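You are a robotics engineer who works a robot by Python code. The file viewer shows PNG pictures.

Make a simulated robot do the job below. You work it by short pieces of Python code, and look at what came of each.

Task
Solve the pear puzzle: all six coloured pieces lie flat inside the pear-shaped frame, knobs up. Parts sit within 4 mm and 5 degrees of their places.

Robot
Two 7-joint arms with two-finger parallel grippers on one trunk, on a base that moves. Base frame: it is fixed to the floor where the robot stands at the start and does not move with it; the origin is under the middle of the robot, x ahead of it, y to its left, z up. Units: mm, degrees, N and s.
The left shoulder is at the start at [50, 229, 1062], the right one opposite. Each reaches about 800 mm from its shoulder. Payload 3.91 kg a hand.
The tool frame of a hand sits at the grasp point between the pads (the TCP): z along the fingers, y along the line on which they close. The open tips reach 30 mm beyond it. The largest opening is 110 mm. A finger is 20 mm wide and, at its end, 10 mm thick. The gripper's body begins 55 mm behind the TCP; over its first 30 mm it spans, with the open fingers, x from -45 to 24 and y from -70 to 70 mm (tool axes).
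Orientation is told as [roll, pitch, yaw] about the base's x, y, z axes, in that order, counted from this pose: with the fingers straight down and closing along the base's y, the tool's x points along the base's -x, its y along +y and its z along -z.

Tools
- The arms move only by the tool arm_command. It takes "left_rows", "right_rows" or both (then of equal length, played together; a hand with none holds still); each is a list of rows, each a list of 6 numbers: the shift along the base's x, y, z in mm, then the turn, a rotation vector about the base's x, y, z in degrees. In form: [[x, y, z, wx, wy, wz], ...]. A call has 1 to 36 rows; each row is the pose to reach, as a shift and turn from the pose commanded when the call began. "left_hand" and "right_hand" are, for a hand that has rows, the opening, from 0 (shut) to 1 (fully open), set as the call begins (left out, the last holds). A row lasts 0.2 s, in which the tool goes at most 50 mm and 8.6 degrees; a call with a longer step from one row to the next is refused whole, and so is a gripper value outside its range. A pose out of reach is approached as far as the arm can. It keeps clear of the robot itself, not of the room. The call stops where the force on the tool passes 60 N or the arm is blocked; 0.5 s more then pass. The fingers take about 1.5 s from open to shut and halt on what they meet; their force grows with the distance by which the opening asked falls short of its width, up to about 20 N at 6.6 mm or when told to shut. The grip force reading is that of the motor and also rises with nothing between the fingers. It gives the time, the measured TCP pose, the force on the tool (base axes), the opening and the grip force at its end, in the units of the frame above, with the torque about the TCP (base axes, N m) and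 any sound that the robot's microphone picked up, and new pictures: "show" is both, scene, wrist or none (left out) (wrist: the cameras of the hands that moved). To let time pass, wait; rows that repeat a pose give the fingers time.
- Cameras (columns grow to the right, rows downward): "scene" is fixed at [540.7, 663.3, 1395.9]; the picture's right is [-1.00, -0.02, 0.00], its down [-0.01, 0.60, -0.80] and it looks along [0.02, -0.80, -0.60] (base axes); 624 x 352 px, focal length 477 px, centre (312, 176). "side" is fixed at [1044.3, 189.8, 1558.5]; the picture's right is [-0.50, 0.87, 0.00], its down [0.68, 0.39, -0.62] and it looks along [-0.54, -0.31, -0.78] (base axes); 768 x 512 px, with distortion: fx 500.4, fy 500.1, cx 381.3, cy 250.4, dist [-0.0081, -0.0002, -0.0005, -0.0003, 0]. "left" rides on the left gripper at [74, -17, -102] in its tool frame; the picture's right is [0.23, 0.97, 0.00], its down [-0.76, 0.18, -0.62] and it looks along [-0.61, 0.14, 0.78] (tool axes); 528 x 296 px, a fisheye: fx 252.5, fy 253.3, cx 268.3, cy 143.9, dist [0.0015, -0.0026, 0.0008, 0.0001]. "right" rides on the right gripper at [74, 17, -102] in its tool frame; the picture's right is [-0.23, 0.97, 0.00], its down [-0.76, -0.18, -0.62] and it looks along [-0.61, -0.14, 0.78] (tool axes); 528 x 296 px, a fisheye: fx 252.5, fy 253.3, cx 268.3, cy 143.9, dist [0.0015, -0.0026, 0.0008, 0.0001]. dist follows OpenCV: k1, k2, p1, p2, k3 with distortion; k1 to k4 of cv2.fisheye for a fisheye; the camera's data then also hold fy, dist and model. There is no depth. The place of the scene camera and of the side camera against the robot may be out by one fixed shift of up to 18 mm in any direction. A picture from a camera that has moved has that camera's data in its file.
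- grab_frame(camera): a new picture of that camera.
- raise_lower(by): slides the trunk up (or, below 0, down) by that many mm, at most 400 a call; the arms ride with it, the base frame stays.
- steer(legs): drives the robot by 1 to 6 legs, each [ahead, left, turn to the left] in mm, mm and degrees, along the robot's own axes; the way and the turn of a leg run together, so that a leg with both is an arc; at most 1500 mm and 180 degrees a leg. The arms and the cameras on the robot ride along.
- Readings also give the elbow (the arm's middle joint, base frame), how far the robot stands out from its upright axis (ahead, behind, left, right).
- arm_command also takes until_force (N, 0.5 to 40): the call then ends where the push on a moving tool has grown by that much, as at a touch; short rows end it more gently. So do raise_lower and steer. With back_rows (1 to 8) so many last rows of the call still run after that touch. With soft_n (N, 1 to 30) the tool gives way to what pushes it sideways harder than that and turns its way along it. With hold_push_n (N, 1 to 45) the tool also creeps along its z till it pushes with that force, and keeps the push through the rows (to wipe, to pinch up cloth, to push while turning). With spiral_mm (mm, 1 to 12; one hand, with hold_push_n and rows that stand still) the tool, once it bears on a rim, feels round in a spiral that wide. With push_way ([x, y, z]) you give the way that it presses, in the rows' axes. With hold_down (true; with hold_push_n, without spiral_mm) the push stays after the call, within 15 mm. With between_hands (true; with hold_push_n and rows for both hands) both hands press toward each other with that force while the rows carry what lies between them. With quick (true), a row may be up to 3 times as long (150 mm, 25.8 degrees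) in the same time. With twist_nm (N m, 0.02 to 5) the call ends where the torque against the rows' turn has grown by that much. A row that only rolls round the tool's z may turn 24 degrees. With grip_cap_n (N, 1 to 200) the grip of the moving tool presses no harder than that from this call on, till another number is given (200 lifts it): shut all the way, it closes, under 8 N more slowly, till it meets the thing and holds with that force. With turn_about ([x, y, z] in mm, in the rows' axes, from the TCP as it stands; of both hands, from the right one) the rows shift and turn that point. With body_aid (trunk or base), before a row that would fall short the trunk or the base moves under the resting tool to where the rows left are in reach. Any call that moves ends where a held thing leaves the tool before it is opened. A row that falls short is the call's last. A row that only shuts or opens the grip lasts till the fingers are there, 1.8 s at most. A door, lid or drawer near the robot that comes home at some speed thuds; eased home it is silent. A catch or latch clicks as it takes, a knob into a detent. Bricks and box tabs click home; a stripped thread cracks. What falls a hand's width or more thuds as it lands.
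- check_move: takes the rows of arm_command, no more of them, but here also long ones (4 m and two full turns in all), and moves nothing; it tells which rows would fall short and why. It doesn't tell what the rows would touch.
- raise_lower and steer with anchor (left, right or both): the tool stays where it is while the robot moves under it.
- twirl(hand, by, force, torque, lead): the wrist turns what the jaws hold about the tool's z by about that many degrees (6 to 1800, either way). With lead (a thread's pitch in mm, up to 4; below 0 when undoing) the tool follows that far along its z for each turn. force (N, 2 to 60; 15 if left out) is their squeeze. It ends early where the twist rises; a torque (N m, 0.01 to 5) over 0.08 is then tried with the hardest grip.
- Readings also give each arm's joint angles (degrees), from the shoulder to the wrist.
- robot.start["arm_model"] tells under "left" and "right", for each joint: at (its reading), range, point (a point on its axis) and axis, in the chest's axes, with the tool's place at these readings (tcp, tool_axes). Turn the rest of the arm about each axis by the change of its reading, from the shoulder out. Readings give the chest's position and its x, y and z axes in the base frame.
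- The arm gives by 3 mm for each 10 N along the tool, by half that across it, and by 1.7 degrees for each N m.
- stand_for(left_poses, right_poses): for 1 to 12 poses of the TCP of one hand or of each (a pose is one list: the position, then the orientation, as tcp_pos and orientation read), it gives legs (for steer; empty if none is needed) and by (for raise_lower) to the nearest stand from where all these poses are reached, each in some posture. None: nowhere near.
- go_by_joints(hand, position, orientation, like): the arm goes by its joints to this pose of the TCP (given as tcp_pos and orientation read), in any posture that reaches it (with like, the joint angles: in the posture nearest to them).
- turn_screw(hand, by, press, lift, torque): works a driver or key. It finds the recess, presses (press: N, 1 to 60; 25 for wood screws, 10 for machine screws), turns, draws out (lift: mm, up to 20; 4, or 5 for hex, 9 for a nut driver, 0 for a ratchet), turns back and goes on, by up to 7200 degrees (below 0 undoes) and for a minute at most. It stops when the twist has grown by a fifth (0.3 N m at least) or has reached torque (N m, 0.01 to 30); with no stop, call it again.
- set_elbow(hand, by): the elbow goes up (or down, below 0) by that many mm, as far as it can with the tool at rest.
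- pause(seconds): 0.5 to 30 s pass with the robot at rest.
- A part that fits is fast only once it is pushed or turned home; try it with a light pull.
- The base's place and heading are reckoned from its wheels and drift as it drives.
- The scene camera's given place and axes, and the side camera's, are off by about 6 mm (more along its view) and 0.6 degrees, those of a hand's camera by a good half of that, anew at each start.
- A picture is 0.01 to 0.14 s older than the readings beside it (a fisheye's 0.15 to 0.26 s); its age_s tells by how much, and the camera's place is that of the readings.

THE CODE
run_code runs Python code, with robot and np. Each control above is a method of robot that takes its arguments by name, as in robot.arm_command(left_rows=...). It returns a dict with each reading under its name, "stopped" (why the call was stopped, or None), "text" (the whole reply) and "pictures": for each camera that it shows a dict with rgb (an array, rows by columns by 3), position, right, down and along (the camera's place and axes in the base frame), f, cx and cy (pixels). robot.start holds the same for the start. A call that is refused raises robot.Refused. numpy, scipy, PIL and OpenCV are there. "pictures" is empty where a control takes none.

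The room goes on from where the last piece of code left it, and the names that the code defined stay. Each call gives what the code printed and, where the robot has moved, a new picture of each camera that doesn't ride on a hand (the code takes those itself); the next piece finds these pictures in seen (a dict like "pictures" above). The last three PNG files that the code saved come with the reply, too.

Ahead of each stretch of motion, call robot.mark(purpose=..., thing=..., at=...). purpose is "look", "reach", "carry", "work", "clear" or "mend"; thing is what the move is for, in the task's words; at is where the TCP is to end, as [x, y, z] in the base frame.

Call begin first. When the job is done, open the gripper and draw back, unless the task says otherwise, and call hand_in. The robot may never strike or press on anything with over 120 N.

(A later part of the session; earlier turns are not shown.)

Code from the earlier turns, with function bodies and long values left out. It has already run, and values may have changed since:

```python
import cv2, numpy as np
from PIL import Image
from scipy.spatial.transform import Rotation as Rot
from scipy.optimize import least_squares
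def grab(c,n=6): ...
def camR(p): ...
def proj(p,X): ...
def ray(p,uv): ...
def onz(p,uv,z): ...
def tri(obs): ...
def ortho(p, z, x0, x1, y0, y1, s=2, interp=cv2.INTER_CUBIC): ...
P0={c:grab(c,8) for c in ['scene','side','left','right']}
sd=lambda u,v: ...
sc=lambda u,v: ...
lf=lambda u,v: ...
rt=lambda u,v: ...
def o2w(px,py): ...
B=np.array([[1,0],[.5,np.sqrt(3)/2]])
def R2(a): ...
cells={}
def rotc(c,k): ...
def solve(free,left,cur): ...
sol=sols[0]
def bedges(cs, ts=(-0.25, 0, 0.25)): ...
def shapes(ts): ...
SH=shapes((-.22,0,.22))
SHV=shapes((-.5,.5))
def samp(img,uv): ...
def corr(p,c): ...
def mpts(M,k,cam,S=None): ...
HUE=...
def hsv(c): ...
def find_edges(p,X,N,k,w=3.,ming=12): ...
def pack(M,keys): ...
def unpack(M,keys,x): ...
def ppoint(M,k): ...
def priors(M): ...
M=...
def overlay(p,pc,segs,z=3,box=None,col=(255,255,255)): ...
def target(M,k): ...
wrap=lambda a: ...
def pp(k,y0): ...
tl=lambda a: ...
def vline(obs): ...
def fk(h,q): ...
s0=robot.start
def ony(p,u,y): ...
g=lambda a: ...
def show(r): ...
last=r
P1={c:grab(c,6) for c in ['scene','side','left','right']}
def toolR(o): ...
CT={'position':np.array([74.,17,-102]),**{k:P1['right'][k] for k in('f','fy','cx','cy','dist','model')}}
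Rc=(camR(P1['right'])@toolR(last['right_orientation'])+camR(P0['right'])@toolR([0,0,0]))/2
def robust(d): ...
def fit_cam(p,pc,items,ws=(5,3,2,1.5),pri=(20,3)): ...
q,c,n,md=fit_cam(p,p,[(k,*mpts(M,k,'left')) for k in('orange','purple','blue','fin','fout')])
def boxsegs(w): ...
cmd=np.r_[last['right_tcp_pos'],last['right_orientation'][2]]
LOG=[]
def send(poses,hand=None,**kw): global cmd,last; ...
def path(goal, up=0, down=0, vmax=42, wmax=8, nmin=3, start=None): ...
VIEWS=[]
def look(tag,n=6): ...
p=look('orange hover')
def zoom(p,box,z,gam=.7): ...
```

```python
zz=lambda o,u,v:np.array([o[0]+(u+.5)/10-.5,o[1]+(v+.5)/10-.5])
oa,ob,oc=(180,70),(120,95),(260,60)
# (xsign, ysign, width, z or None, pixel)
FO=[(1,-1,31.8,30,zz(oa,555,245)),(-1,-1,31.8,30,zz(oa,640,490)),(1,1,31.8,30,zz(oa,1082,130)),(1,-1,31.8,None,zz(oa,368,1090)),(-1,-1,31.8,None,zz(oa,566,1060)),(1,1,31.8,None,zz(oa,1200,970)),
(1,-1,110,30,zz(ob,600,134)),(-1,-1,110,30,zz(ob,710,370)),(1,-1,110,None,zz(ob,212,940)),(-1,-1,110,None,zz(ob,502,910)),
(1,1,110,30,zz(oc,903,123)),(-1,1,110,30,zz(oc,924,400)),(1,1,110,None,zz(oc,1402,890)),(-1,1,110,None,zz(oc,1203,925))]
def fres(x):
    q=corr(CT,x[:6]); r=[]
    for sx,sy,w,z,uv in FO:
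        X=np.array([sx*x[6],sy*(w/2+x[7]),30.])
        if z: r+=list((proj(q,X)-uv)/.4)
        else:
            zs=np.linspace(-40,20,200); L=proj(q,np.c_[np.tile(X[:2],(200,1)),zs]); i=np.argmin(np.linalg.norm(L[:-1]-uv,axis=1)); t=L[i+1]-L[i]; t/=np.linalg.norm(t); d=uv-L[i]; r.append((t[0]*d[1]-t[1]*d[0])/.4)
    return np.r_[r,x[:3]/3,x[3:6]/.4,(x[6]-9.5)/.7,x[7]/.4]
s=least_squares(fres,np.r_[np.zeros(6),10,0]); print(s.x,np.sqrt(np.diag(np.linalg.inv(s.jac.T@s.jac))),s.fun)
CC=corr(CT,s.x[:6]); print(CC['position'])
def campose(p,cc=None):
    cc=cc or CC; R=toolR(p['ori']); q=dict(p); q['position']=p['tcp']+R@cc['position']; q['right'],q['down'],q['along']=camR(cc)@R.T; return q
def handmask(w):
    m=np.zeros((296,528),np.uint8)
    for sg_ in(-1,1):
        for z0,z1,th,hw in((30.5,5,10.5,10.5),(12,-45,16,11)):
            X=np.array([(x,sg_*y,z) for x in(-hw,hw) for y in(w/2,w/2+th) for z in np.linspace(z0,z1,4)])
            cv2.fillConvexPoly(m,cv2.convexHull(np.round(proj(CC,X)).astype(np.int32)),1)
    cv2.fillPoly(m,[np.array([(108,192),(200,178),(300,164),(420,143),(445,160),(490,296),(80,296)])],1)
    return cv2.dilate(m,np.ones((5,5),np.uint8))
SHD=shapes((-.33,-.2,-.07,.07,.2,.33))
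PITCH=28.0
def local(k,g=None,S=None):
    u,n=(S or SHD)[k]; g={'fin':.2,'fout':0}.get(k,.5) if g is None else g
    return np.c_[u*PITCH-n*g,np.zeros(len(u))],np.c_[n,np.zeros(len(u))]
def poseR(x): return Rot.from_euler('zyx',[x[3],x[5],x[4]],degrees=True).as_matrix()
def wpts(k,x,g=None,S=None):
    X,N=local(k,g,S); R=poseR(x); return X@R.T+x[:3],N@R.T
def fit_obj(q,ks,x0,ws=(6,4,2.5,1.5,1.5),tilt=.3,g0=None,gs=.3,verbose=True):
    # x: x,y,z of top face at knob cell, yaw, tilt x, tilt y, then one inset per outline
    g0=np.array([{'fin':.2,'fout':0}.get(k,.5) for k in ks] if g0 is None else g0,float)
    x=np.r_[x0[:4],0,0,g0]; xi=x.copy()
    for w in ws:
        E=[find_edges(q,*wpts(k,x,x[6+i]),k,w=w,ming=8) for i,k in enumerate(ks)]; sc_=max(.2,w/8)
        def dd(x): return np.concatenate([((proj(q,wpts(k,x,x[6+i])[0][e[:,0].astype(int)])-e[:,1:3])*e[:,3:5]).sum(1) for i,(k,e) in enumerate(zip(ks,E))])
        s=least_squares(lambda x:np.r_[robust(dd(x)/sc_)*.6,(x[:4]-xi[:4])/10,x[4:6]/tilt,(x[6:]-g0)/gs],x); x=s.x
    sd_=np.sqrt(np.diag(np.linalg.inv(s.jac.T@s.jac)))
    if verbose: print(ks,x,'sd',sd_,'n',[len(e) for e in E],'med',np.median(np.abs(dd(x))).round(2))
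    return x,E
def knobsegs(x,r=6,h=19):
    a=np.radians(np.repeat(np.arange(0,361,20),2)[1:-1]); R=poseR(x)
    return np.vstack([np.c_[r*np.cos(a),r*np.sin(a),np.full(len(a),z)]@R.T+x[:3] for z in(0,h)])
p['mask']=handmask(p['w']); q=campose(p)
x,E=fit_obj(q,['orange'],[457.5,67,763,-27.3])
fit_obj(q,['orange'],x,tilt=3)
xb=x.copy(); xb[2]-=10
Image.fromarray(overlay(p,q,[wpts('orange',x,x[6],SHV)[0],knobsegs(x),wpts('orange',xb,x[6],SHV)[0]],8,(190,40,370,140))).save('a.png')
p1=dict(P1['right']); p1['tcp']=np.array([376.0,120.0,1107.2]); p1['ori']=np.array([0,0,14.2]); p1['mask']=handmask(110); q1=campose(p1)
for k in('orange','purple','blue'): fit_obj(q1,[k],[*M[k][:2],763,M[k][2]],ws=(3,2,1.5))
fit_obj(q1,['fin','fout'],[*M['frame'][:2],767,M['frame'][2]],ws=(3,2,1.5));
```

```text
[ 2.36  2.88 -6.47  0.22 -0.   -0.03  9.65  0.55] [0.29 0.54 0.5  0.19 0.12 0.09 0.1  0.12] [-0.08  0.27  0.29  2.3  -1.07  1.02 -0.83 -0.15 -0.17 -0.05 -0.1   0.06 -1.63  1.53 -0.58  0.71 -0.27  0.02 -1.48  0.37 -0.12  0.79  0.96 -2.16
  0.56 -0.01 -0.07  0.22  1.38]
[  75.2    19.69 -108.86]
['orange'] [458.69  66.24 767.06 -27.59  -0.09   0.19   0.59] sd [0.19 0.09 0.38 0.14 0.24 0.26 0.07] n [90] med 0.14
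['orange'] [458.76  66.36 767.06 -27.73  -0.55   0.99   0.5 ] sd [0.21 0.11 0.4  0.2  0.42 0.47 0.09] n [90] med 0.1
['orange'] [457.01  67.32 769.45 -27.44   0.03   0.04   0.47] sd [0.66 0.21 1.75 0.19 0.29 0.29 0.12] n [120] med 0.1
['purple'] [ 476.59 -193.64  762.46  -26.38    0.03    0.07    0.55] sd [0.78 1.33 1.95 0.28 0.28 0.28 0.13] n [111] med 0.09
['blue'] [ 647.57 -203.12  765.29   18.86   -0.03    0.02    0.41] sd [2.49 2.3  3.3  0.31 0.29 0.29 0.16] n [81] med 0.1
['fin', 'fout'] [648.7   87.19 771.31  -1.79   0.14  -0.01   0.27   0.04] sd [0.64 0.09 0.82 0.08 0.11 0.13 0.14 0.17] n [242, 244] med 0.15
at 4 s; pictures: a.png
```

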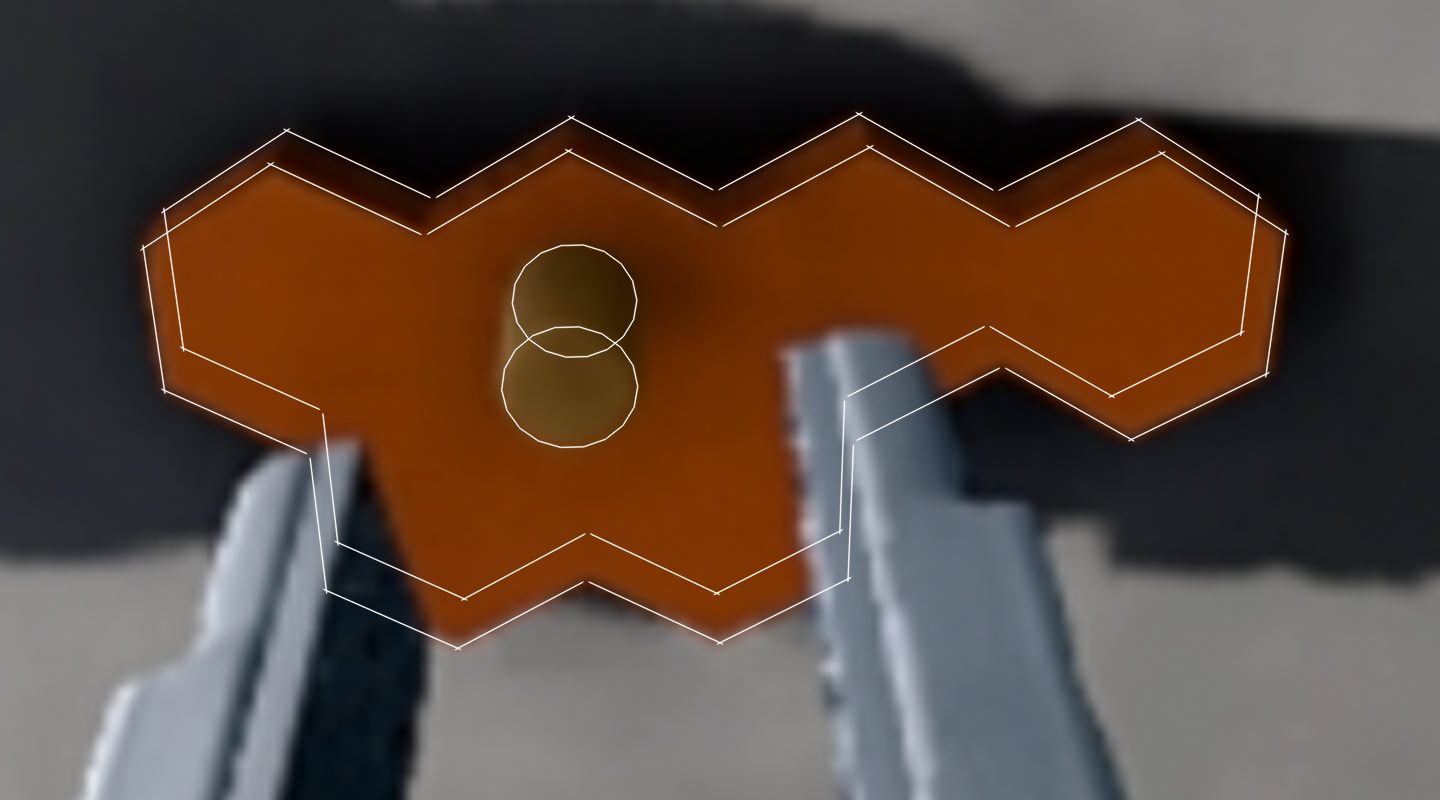

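```python
def rel(goal_xyz,dyaw=0):
    return np.r_[cmd[:3]+np.array(goal_xyz)-last['right_tcp_pos'],cmd[3]+dyaw]
def descend(g):
    a=cmd.copy(); return [np.r_[a[:2]+(g-a)[:2]*u,a[2]+(g-a)[2]*v,a[3]+(g-a)[3]*u] for u,v in((.6,.25),(1,.6),(1,.88),(1,1))]
r=send(descend(rel([458.7,66.6,801.3])))
p=look('orange pre'); p['mask']=handmask(p['w']); q=campose(p)
x,E=fit_obj(q,['orange'],x)
print('in tool',toolR(p['ori']).T@(x[:3]-p['tcp']))
Image.fromarray(overlay(p,q,[wpts('orange',x,x[6],SHV)[0],knobsegs(x)],6,(160,40,400,190))).save('a.png')
```

```text
cmd [458.5  64.3 801.1  14.2]
stopped None | time 5.5 | right_tcp_pos [459.4, 66.2, 801.5] | right_orientation [-0.1, 0.2, 14.2] | right_force [-0.9, 0.7, 0.0] | right_ft_torque [0.02, 0.02, -0.04] | right_grip_width 31.8 | right_gripper_force 0.0 | right_joint angles [80.9, 53.2, -95.1, 129.2, -101.9, 84.1, -103.1] | right_elbow [445.7, -233.1, 1026.9] | robot x, y, heading [91.1, 157.5, 14.5] | chest position [90.6, 159.4, 1061.4] | 
['orange'] [458.59  67.37 767.23 -27.82  -0.11   0.1    0.66] sd [0.18 0.1  0.27 0.14 0.24 0.24 0.07] n [72] med 0.12
in tool [ 0.38  1.4  34.27]
at 6 s; pictures: scene, side, a.png
```

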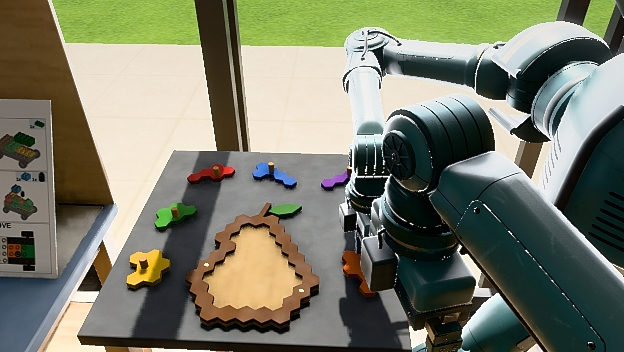

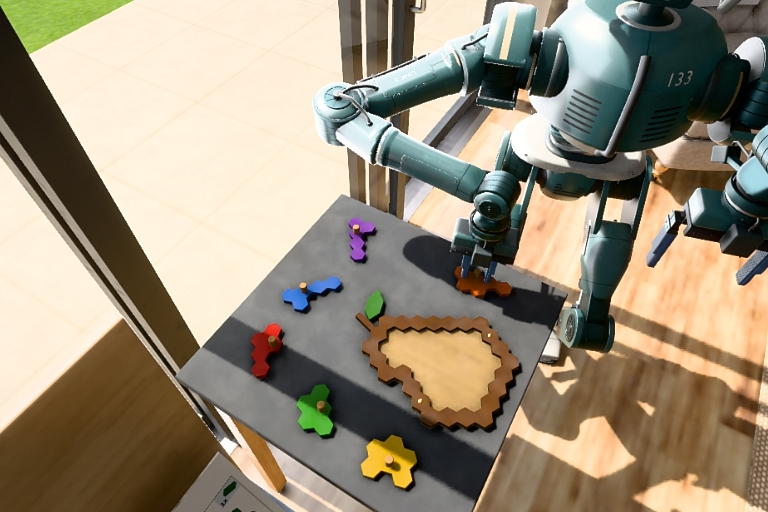

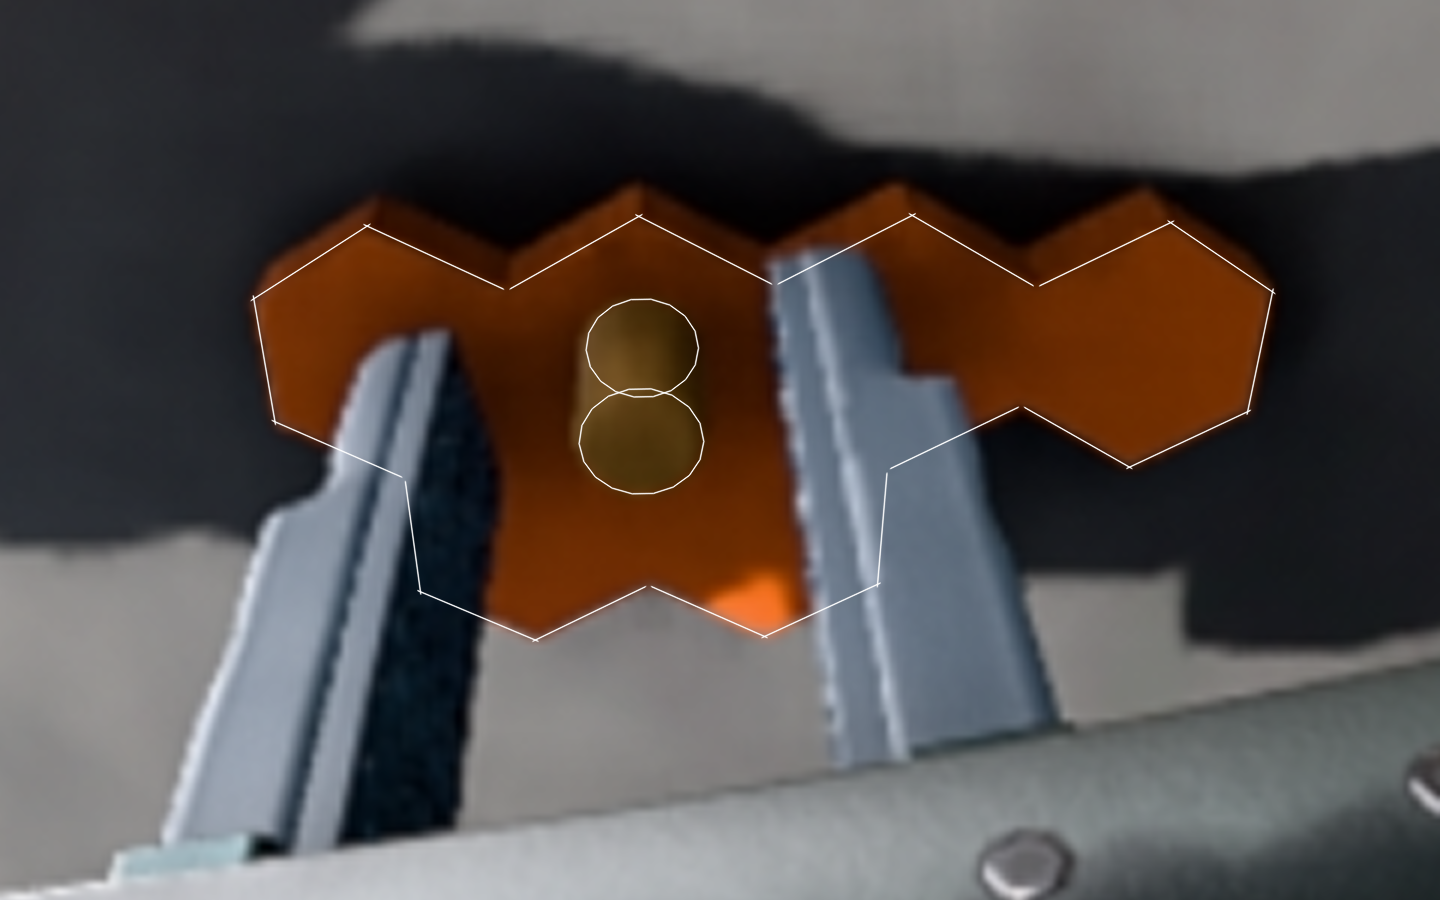

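```python
r=send([cmd+[-.3,.8,0,0]],hand=0)
p=look('orange grip'); p['mask']=handmask(p['w']); q=campose(p)
x,E=fit_obj(q,['orange'],x)
def intool(p,x): return np.r_[toolR(p['ori']).T@(x[:3]-p['tcp']),x[3]-p['ori'][2]]
G=intool(p,x); print('in tool',G)
Image.fromarray(overlay(p,q,[wpts('orange',x,x[6],SHV)[0],knobsegs(x)],6,(160,40,400,190))).save('a.png')
F=np.array([648.9,87.2,771.2,-1.8,0,0])
def tgt(F,k):
    t,b=sol[k]; return np.r_[poseR(F)@np.r_[np.array(b)@B*PITCH,0]+F[:3],F[3]+60*t]
T=tgt(F,'orange'); goal=np.r_[T[:2],771.2+10+7+G[2],cmd[3]+wrap(T[3]-x[3])]
W=path(goal,up=70,down=40); print(W)
def chk(W): return robot.check_move(right_rows=tl([[*(p[:3]-cmd[:3]),0,0,p[3]-cmd[3]] for p in W]))['text']
print(chk(W))
```

```text
cmd [458.2  65.1 801.1  14.2]
stopped None | time 6.3 | right_tcp_pos [458.6, 67.1, 801.3] | right_orientation [-0.1, 0.2, 14.2] | right_force [0.4, -0.1, 0.2] | right_ft_torque [-0.01, 0.0, 0.03] | right_grip_width 11.8 | right_gripper_force 20.1 | right_joint angles [80.9, 53.0, -95.0, 129.1, -101.9, 84.1, -103.0] | right_elbow [448.5, -230.7, 1028.5] | robot x, y, heading [91.1, 157.5, 14.5] | chest position [90.6, 159.4, 1061.4] | 
['orange'] [458.05  66.96 768.34 -27.69  -0.17   0.03   0.57] sd [0.19 0.1  0.29 0.17 0.24 0.28 0.07] n [73] med 0.14
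in tool [  0.45   0.06  32.96 -41.89]
[[460.35  66.24 813.7   13.07]
 [469.69  71.21 828.     8.16]
 [483.72  78.68 838.13   0.78]
 [497.76  86.15 844.17  -6.6 ]
 [511.79  93.62 848.1  -13.98]
 [525.82 101.09 850.61 -21.35]
 [539.86 108.55 852.01 -28.73]
 [553.89 116.02 852.47 -36.11]
 [567.92 123.49 852.03 -43.49]
 [581.96 130.96 850.67 -50.87]
 [595.99 138.43 848.26 -58.25]
 [610.02 145.89 844.48 -65.62]
 [624.06 153.36 838.35 -73.  ]
 [633.41 158.34 830.82 -77.92]
 [637.19 160.35 821.16 -79.91]]
every row is in reach
at 6 s; pictures: scene, side, a.png
```

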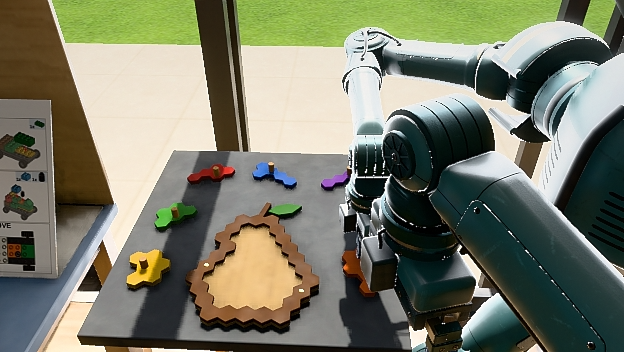

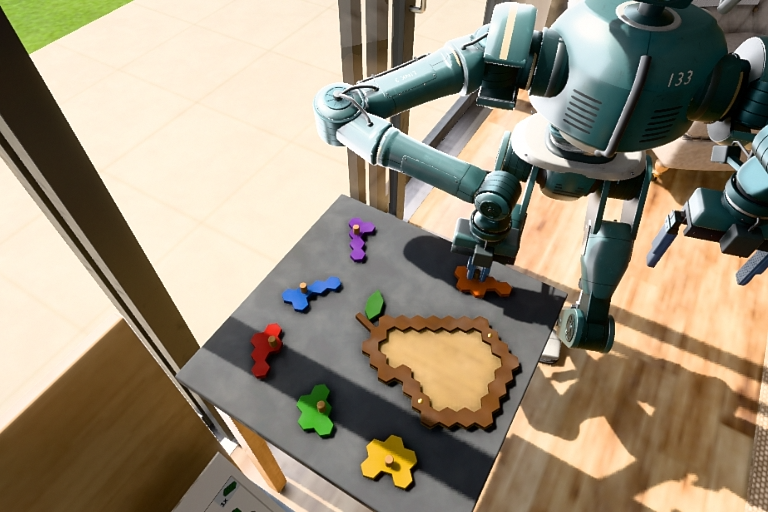

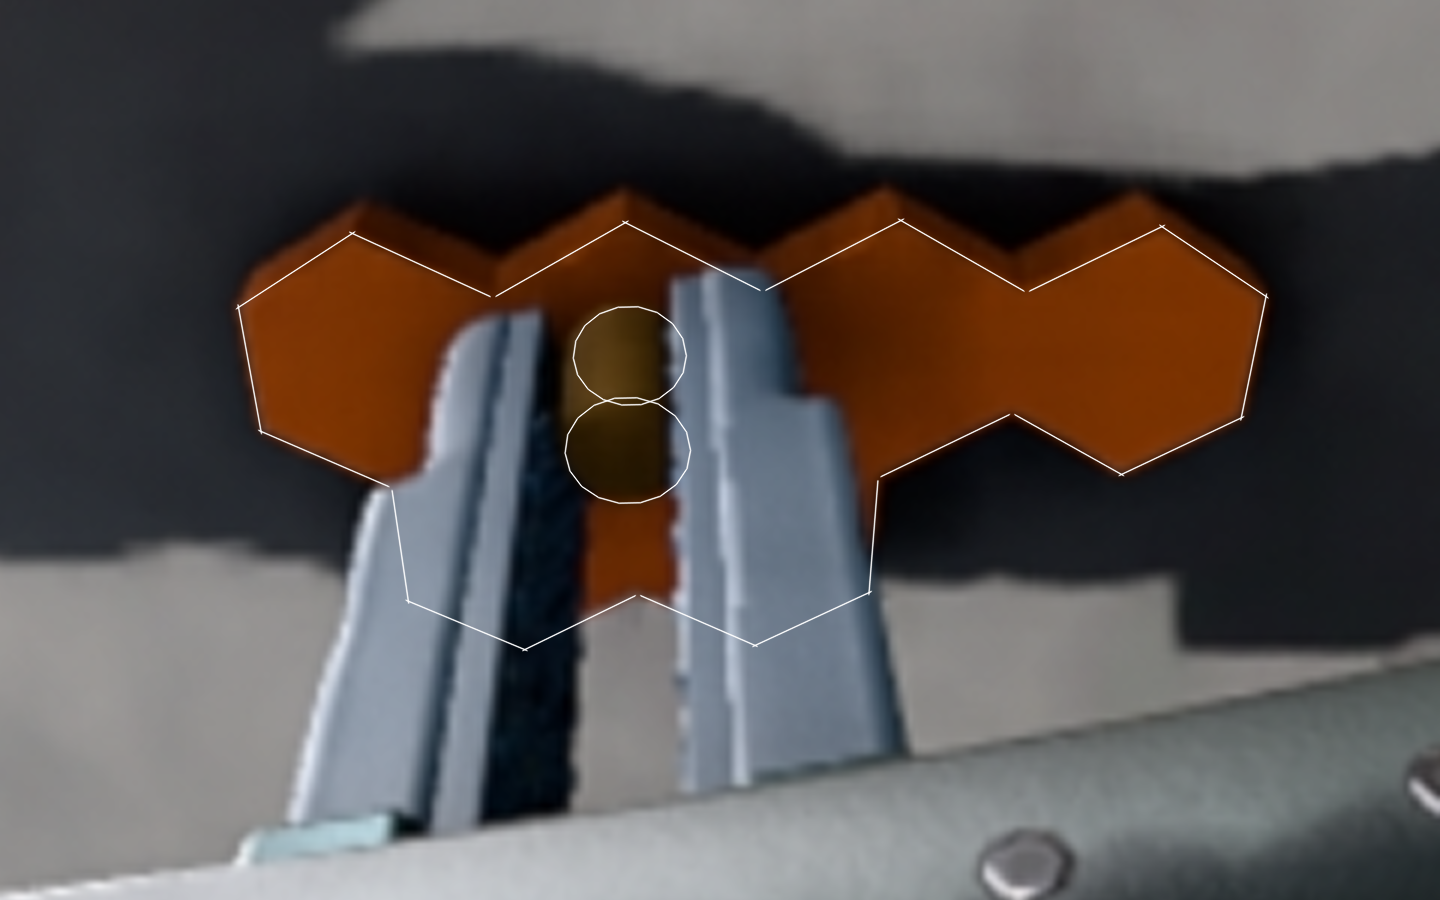

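```python
robot.mark(purpose='carry',thing='orange piece',at=[*T[:2].round(1).tolist(),806])
goal[1]-=1.5
r=send(path(goal,up=55,down=30))
def piecemask(q,k,x,h=10,knob=True,dil=5):
    m=np.zeros((296,528),np.uint8); R=poseR(x); a=np.radians(np.arange(30,390,60))
    for c in cells[k]:
        o=np.array(c)@B*PITCH
        X=np.array([[o[0]+15.7*np.cos(t),o[1]+15.7*np.sin(t),z] for t in a for z in(0,-h)])@R.T+x[:3]
        cv2.fillConvexPoly(m,cv2.convexHull(np.round(proj(q,X)).astype(np.int32)),1)
    return cv2.dilate(m,np.ones((dil,dil),np.uint8))
def knobmask(q,x):
    m=np.zeros((296,528),np.uint8); cv2.fillConvexPoly(m,cv2.convexHull(np.round(proj(q,knobsegs(x,8,20))).astype(np.int32)),1); return m
PLACED={}
def measure(k,tag,held=True,p=None,ws=(8,6,4,2.5,1.5,1.5)):
    global F,G,x,q
    p=p or look(tag); hm=handmask(p['w']); q=campose(p); q['mask']=hm
    x0=np.r_[p['tcp']+toolR(p['ori'])@G[:3],G[3]+p['ori'][2]]
    x,E=fit_obj(q,[k],x0,ws=(3,2,1.5,1.5)); print(' in tool',intool(p,x),'was',G); EE=list(E)
    pm=hm|piecemask(q,k,x)
    for j in PLACED: pm=pm|knobmask(q,np.r_[tgt(F,j),0,0]+[0,0,DZ,0,0,0])
    q['mask']=pm
    F,E=fit_obj(q,['fin','fout'],F,ws=ws); EE+=E
    T=tgt(F,k); err=np.r_[T[:3]-x[:3],wrap(T[3]-x[3])]; print(' target-piece',err)
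    segs=[wpts(k,x,x[6],SHV)[0],wpts('fin',F,F[6],SHV)[0],wpts('fout',F,F[7],SHV)[0]]
    for j in PLACED:
        Tj=tgt(F,j)
        try:
            xj,E=fit_obj(q,[j],Tj+[0,0,DZ,0],ws=(2,1.5,1.5),verbose=False); EE+=E
            print('  ',j,'off',np.r_[xj[:3]-Tj[:3],wrap(xj[3]-Tj[3])],xj[6].round(2),len(E[0]))
        except Exception as e: print(j,'not seen')
    im=overlay(p,q,segs,4)
    for e in EE:
        for t in e: cv2.circle(im,(int((t[1]+.5)*4),int((t[2]+.5)*4)),1,(0,255,255),-1)
    Image.fromarray(im[0:800,360:1860]).save('a.png')
    return err
DZ=0
err=measure('orange','orange over')
```

```text
cmd [637.19 158.85 821.16 -79.91]
stopped None | time 9.7 | right_tcp_pos [636.3, 160.8, 820.4] | right_orientation [0.0, 0.0, -79.8] | right_force [-0.8, -0.5, -0.3] | right_ft_torque [-0.06, -0.01, 0.0] | right_grip_width 11.8 | right_gripper_force 19.5 | right_joint angles [82.9, 28.1, -88.5, 80.4, -95.9, 87.1, -33.6] | right_elbow [496.5, -108.0, 1026.9] | robot x, y, heading [91.1, 157.5, 14.5] | chest position [90.6, 159.4, 1061.9] | 
['orange'] [ 636.3   161.18  787.61 -121.63    0.12    0.      0.78] sd [0.08 0.16 0.27 0.13 0.28 0.23 0.06] n [71] med 0.1
 in tool [  0.37   0.06  32.79 -41.83] was [  0.45   0.06  32.96 -41.89]
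['fin', 'fout'] [649.74  87.46 771.41  -1.79   0.34  -0.26   0.12   0.05] sd [0.05 0.2  0.26 0.03 0.11 0.06 0.11 0.13] n [42, 130] med 0.09
 target-piece [  1.73  -0.57 -15.82  -0.16]
at 10 s; pictures: scene, side, a.png
```

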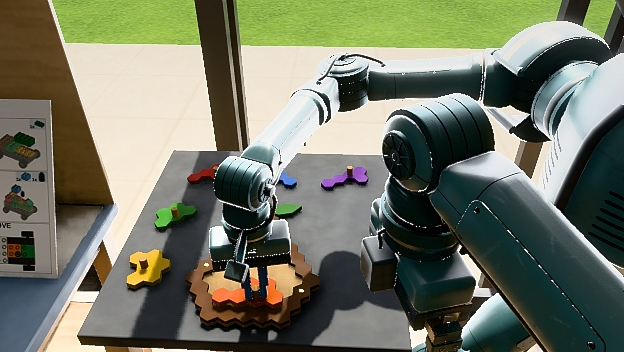

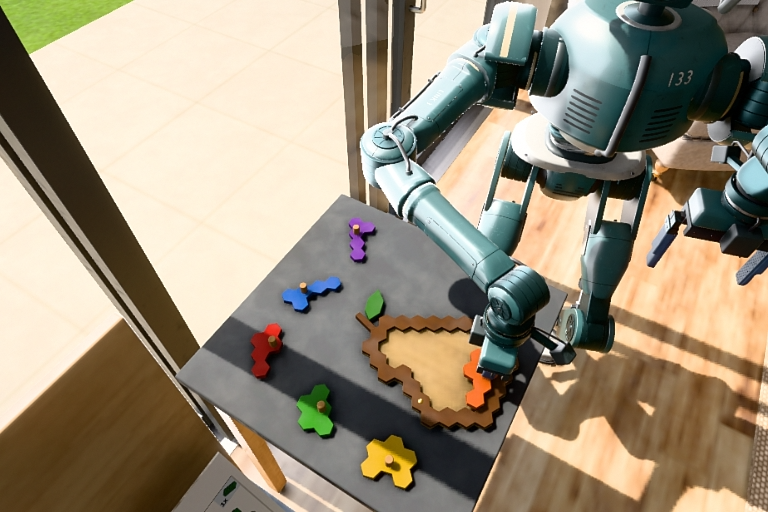

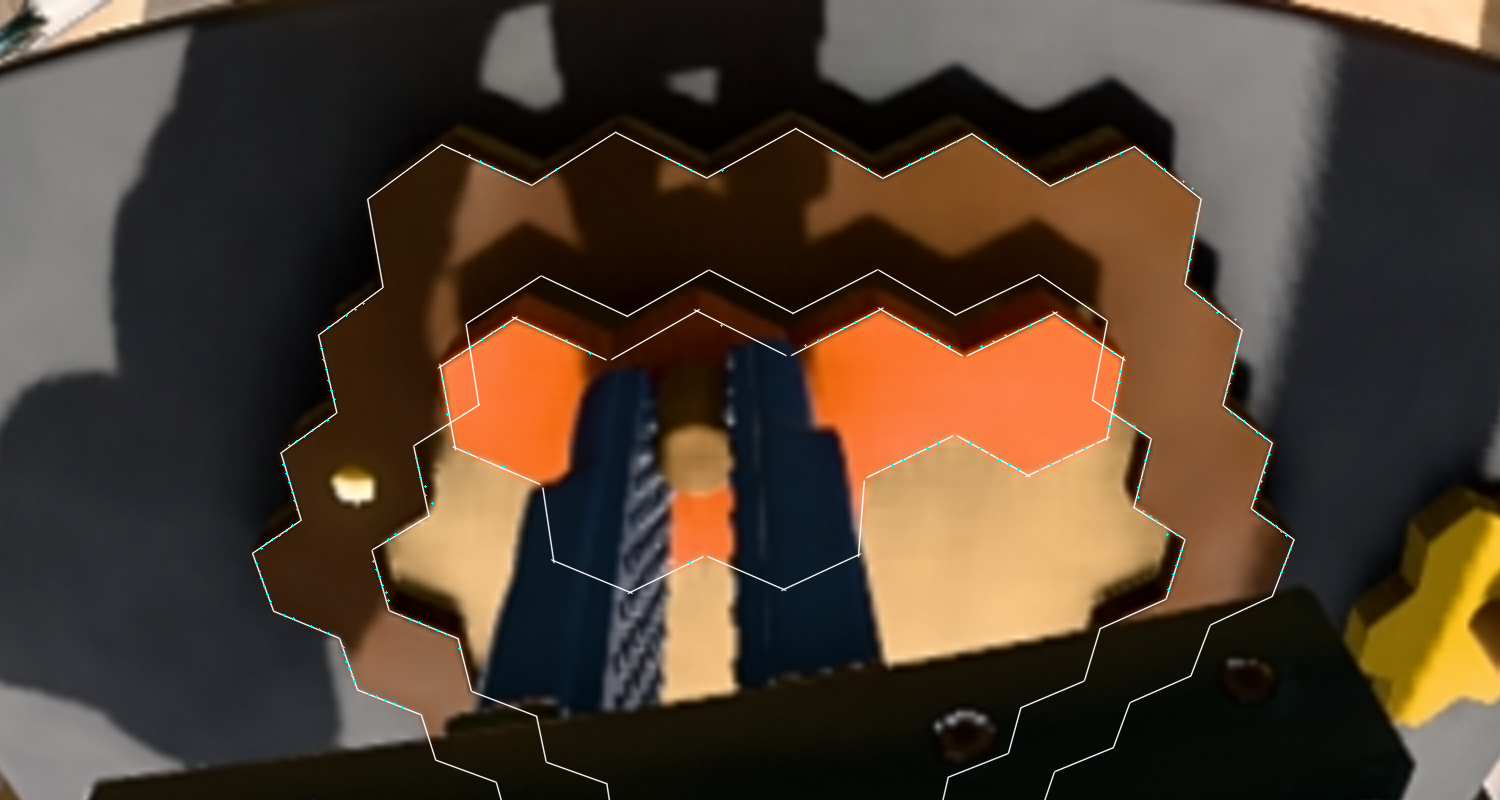

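```python
def find_edges(p,X,N,k,w=3.,ming=12):
    uv=proj(p,X); T=np.cross([0,0,1.],N); t=proj(p,X+T*.5)-uv; t/=np.linalg.norm(t,axis=1,keepdims=True)
    n=np.c_[t[:,1],-t[:,0]]; n*=np.sign(((proj(p,X+N*.5)-uv)*n).sum(1))[:,None]
    s=np.arange(-w-2,w+2.01,.25); pr=0
    for o in(-.7,0,.7): pr=pr+samp(p['rgbf'],uv[:,None]+o*t[:,None]+s[None,:,None]*n[:,None])/3
    g=np.zeros(pr.shape[:2]); g[:,2:-2]=np.linalg.norm(pr[:,4:]-pr[:,:-4],axis=2)
    HS=hsv(pr).reshape(pr.shape); H,W=p['rgb'].shape[:2]; out=[]
    for i in range(len(uv)):
        if not(4<uv[i,0]<W-4 and 4<uv[i,1]<H-4): continue
        if 'mask' in p and p['mask'][int(uv[i,1]),int(uv[i,0])]: continue
        best=None
        for j in range(8,len(s)-8):
            if g[i,j]>=g[i,j-3:j+4].max() and g[i,j]>4.5:
                h=HS[i,j-7]
                if abs((h[0]-HUE[k][0]+180)%360-180)<HUE[k][1]+3 and h[1]>.3 and h[2]>.1 and g[i,j]>18*h[2]:
                    if best is None or g[i,j]>1.6*g[i,best]: best=j
        if best is None: continue
        j=best; ww=np.clip(g[i,j-5:j+6]-.5*g[i,j],0,None); ss=(ww*s[j-5:j+6]).sum()/ww.sum()
        out.append((i,*(uv[i]+ss*n[i]),*n[i]))
    return np.array(out).reshape(-1,5)
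err=measure('orange','',p=VIEWS[-1],ws=(2,1.5,1.5))
g_=cmd+[err[0],err[1]-.3,err[2]+12,err[3]]
r=send([cmd+(g_-cmd)*[.8,.8,.6,.8],g_])
err=measure('orange','orange rim',ws=(4,2.5,1.5,1.5))
```

```text
['orange'] [ 636.28  161.19  787.61 -121.62    0.12   -0.03    0.79] sd [0.09 0.17 0.27 0.13 0.28 0.23 0.06] n [75] med 0.12
 in tool [  0.39   0.05  32.79 -41.82] was [  0.45   0.06  32.96 -41.89]
['fin', 'fout'] [649.72  87.48 771.4   -1.8    0.35  -0.27   0.16   0.06] sd [0.05 0.19 0.24 0.03 0.09 0.06 0.1  0.12] n [51, 159] med 0.09
 target-piece [  1.73  -0.56 -15.82  -0.18]
cmd [638.92 157.99 817.34 -80.09]
stopped None | time 10.7 | right_tcp_pos [638.8, 158.4, 817.0] | right_orientation [0.0, 0.0, -80.1] | right_force [0.5, -0.7, -0.4] | right_ft_torque [0.02, -0.02, -0.01] | right_grip_width 11.8 | right_gripper_force 19.9 | right_joint angles [82.6, 28.0, -88.6, 79.7, -96.0, 86.7, -33.7] | right_elbow [498.2, -106.8, 1025.4] | robot x, y, heading [91.1, 157.5, 14.5] | chest position [90.6, 159.4, 1061.9] | 
['orange'] [ 638.82  158.7   784.02 -121.91    0.1    -0.09    0.75] sd [0.08 0.16 0.26 0.13 0.28 0.22 0.06] n [78] med 0.12
 in tool [  0.3    0.07  32.98 -41.81] was [  0.45   0.06  32.96 -41.89]
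['fin', 'fout'] [649.    85.72 773.4   -1.95   0.34  -0.2    0.16   0.05] sd [0.04 0.18 0.23 0.03 0.09 0.06 0.1  0.11] n [50, 153] med 0.08
 target-piece [ -1.34   0.2  -10.22  -0.04]
at 11 s; pictures: scene, side, a.png
```

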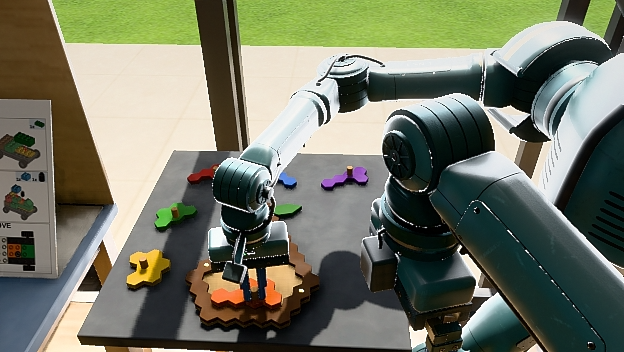

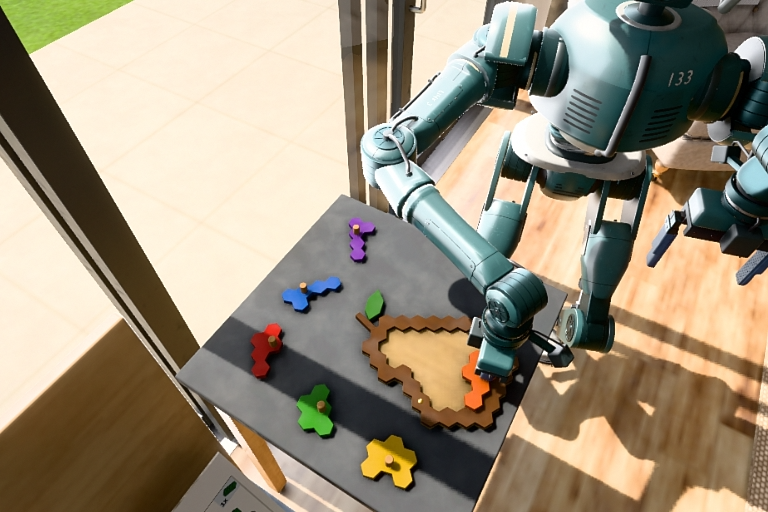

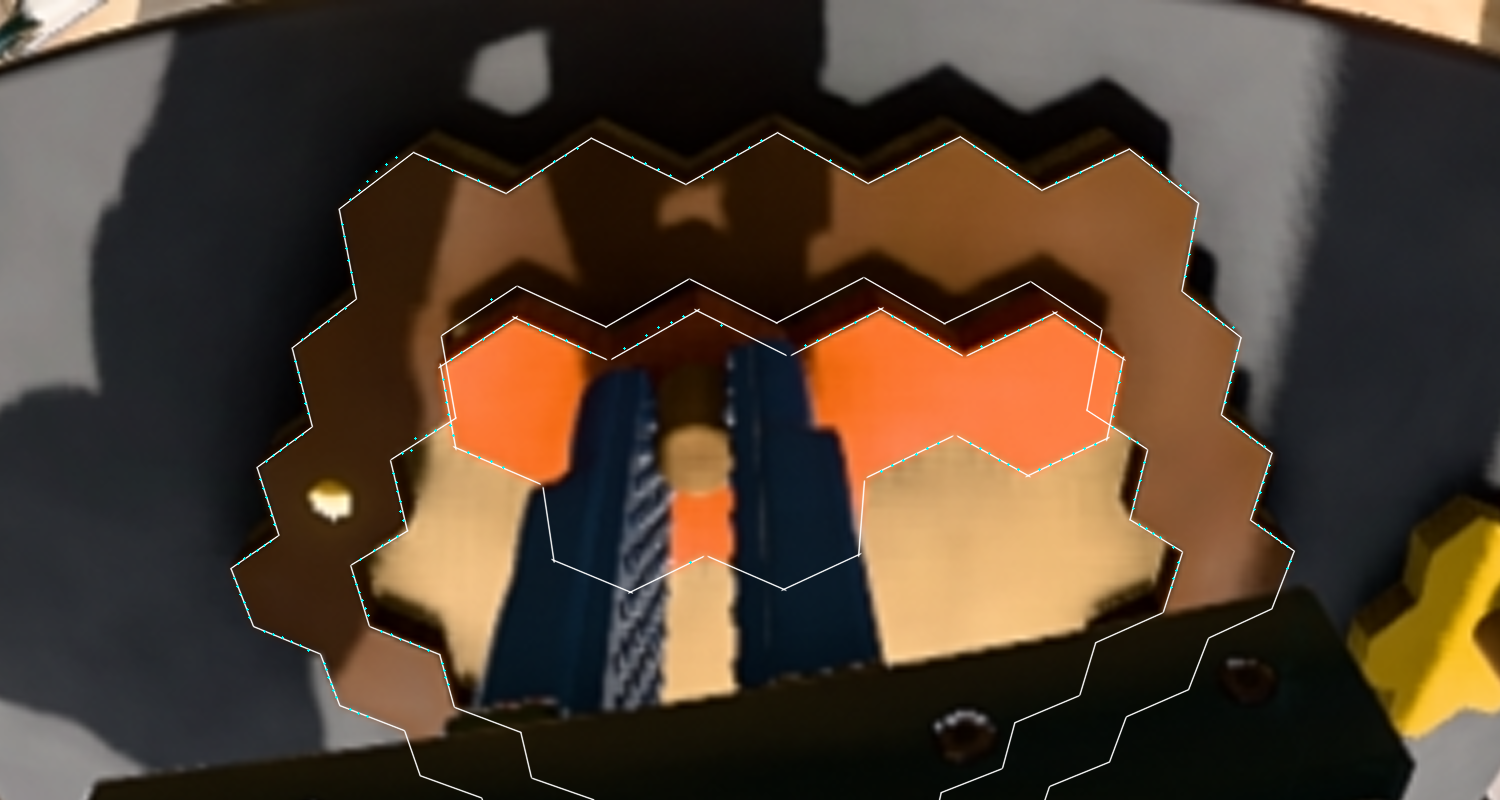

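```python
for i in range(3):
    r_=robot.grab_frame(camera='right'); pp_=r_['pictures']['right']; print(r_['taken'],r_['text'],pp_['position'],pp_['age_s'],np.abs(pp_['rgb']-VIEWS[-1]['rgbf']).mean())
err=measure('orange','orange rim2',ws=(4,2.5,1.5,1.5))
for c_,r_ in LOG:
    A=np.array(r_['chest axes']); t,R,_=fk('right',r_['right_joint angles'])
    print(c_,np.array(r_['right_tcp_pos'])-c_[:3],A.T@t+r_['chest position']-c_[:3],A[2])
for v in VIEWS: print(v['tag'],v['position']-toolR(v['ori'])@[74,17,-103]-v['cmd'][:3])
```

```text
taken [643.  234.5 919.3] 0.188 0.8261560566248066
 taken [643.  234.5 919.3] 0.188 0.8615764201701701
 taken [643.  234.5 919.3] 0.188 3.953580355924106
['orange'] [ 638.81  158.71  784.01 -121.91    0.1    -0.1     0.75] sd [0.08 0.16 0.26 0.13 0.28 0.22 0.06] n [78] med 0.13
 in tool [  0.3    0.07  32.99 -41.81] was [  0.45   0.06  32.96 -41.89]
['fin', 'fout'] [649.    85.73 773.41  -1.95   0.34  -0.2    0.16   0.06] sd [0.04 0.18 0.23 0.03 0.09 0.06 0.1  0.11] n [49, 153] med 0.09
 target-piece [ -1.33   0.21 -10.2   -0.04]
[457.5  67.  838.   14.2] [0.2 2.3 0.2] [0.39 3.83 0.96] [0. 0. 1.]
[458.5  64.3 801.1  14.2] [0.9 1.9 0.4] [0.57 2.71 0.81] [0. 0. 1.]
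[458.2  65.1 801.1  14.2] [0.4 2.  0.2] [1.28 3.16 1.18] [0. 0. 1.]
[637.19 158.85 821.16 -79.91] [-0.89  1.95 -0.76] [-0.87  2.26 -0.72] [0. 0. 1.]
[638.92 157.99 817.34 -80.09] [-0.12  0.41 -0.34] [-0.24  2.41 -0.25] [0. 0. 1.]
orange hover [-1.    2.81  0.97]
orange pre [0.   1.21 0.77]
orange grip [0.3  2.01 0.37]
orange over [-1.12  1.81 -1.86]
orange rim [ 0.06  0.69 -1.04]
orange rim2 [ 0.06  0.69 -1.04]
at 11 s; pictures: a.png
```

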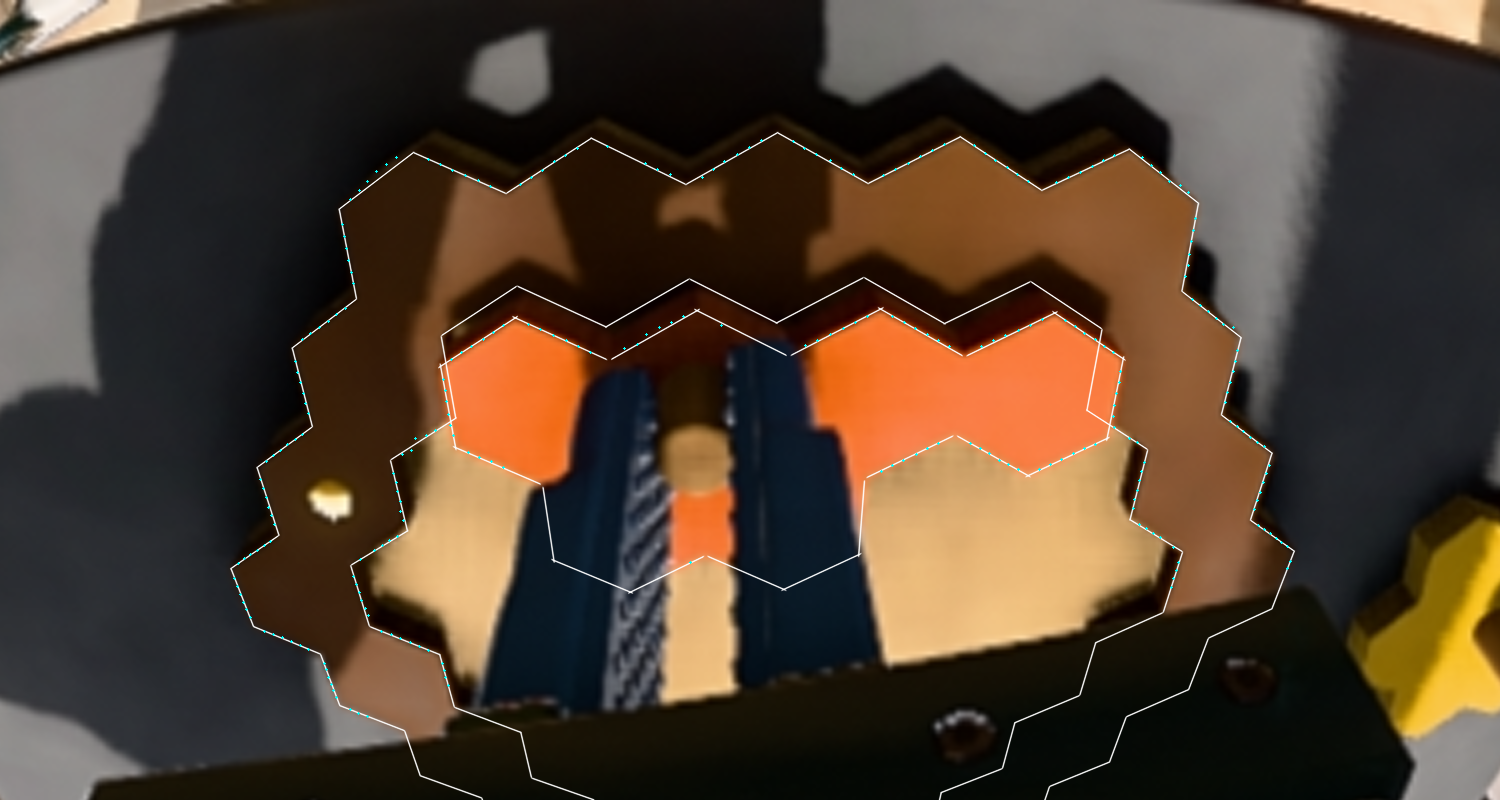

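```python
last=robot.pause(seconds=.5); show(last)
err=measure('orange','orange rim3',ws=(4,2.5,1.5,1.5))
```

```text
stopped None | time 11.2 | right_tcp_pos [638.8, 158.4, 817.3] | right_orientation [0.0, 0.0, -80.2] | right_force [-0.2, 0.2, -0.5] | right_ft_torque [-0.01, -0.02, 0.02] | right_grip_width 11.8 | right_gripper_force 20.3 | right_joint angles [82.6, 28.0, -88.6, 79.8, -96.0, 86.8, -33.7] | right_elbow [498.2, -106.8, 1025.4] | robot x, y, heading [91.1, 157.5, 14.5] | chest position [90.6, 159.4, 1061.9] | 
['orange'] [ 638.82  158.7   784.33 -121.98    0.1    -0.1     0.75] sd [0.08 0.16 0.26 0.13 0.28 0.23 0.06] n [78] med 0.14
 in tool [  0.29   0.07  32.97 -41.78] was [  0.45   0.06  32.96 -41.89]
['fin', 'fout'] [649.57  85.78 772.74  -1.54   0.35  -0.22   0.17   0.06] sd [0.04 0.18 0.23 0.03 0.1  0.06 0.1  0.11] n [49, 152] med 0.09
 target-piece [ -1.29   0.18 -11.18   0.45]
at 11 s; pictures: scene, side, a.png
```

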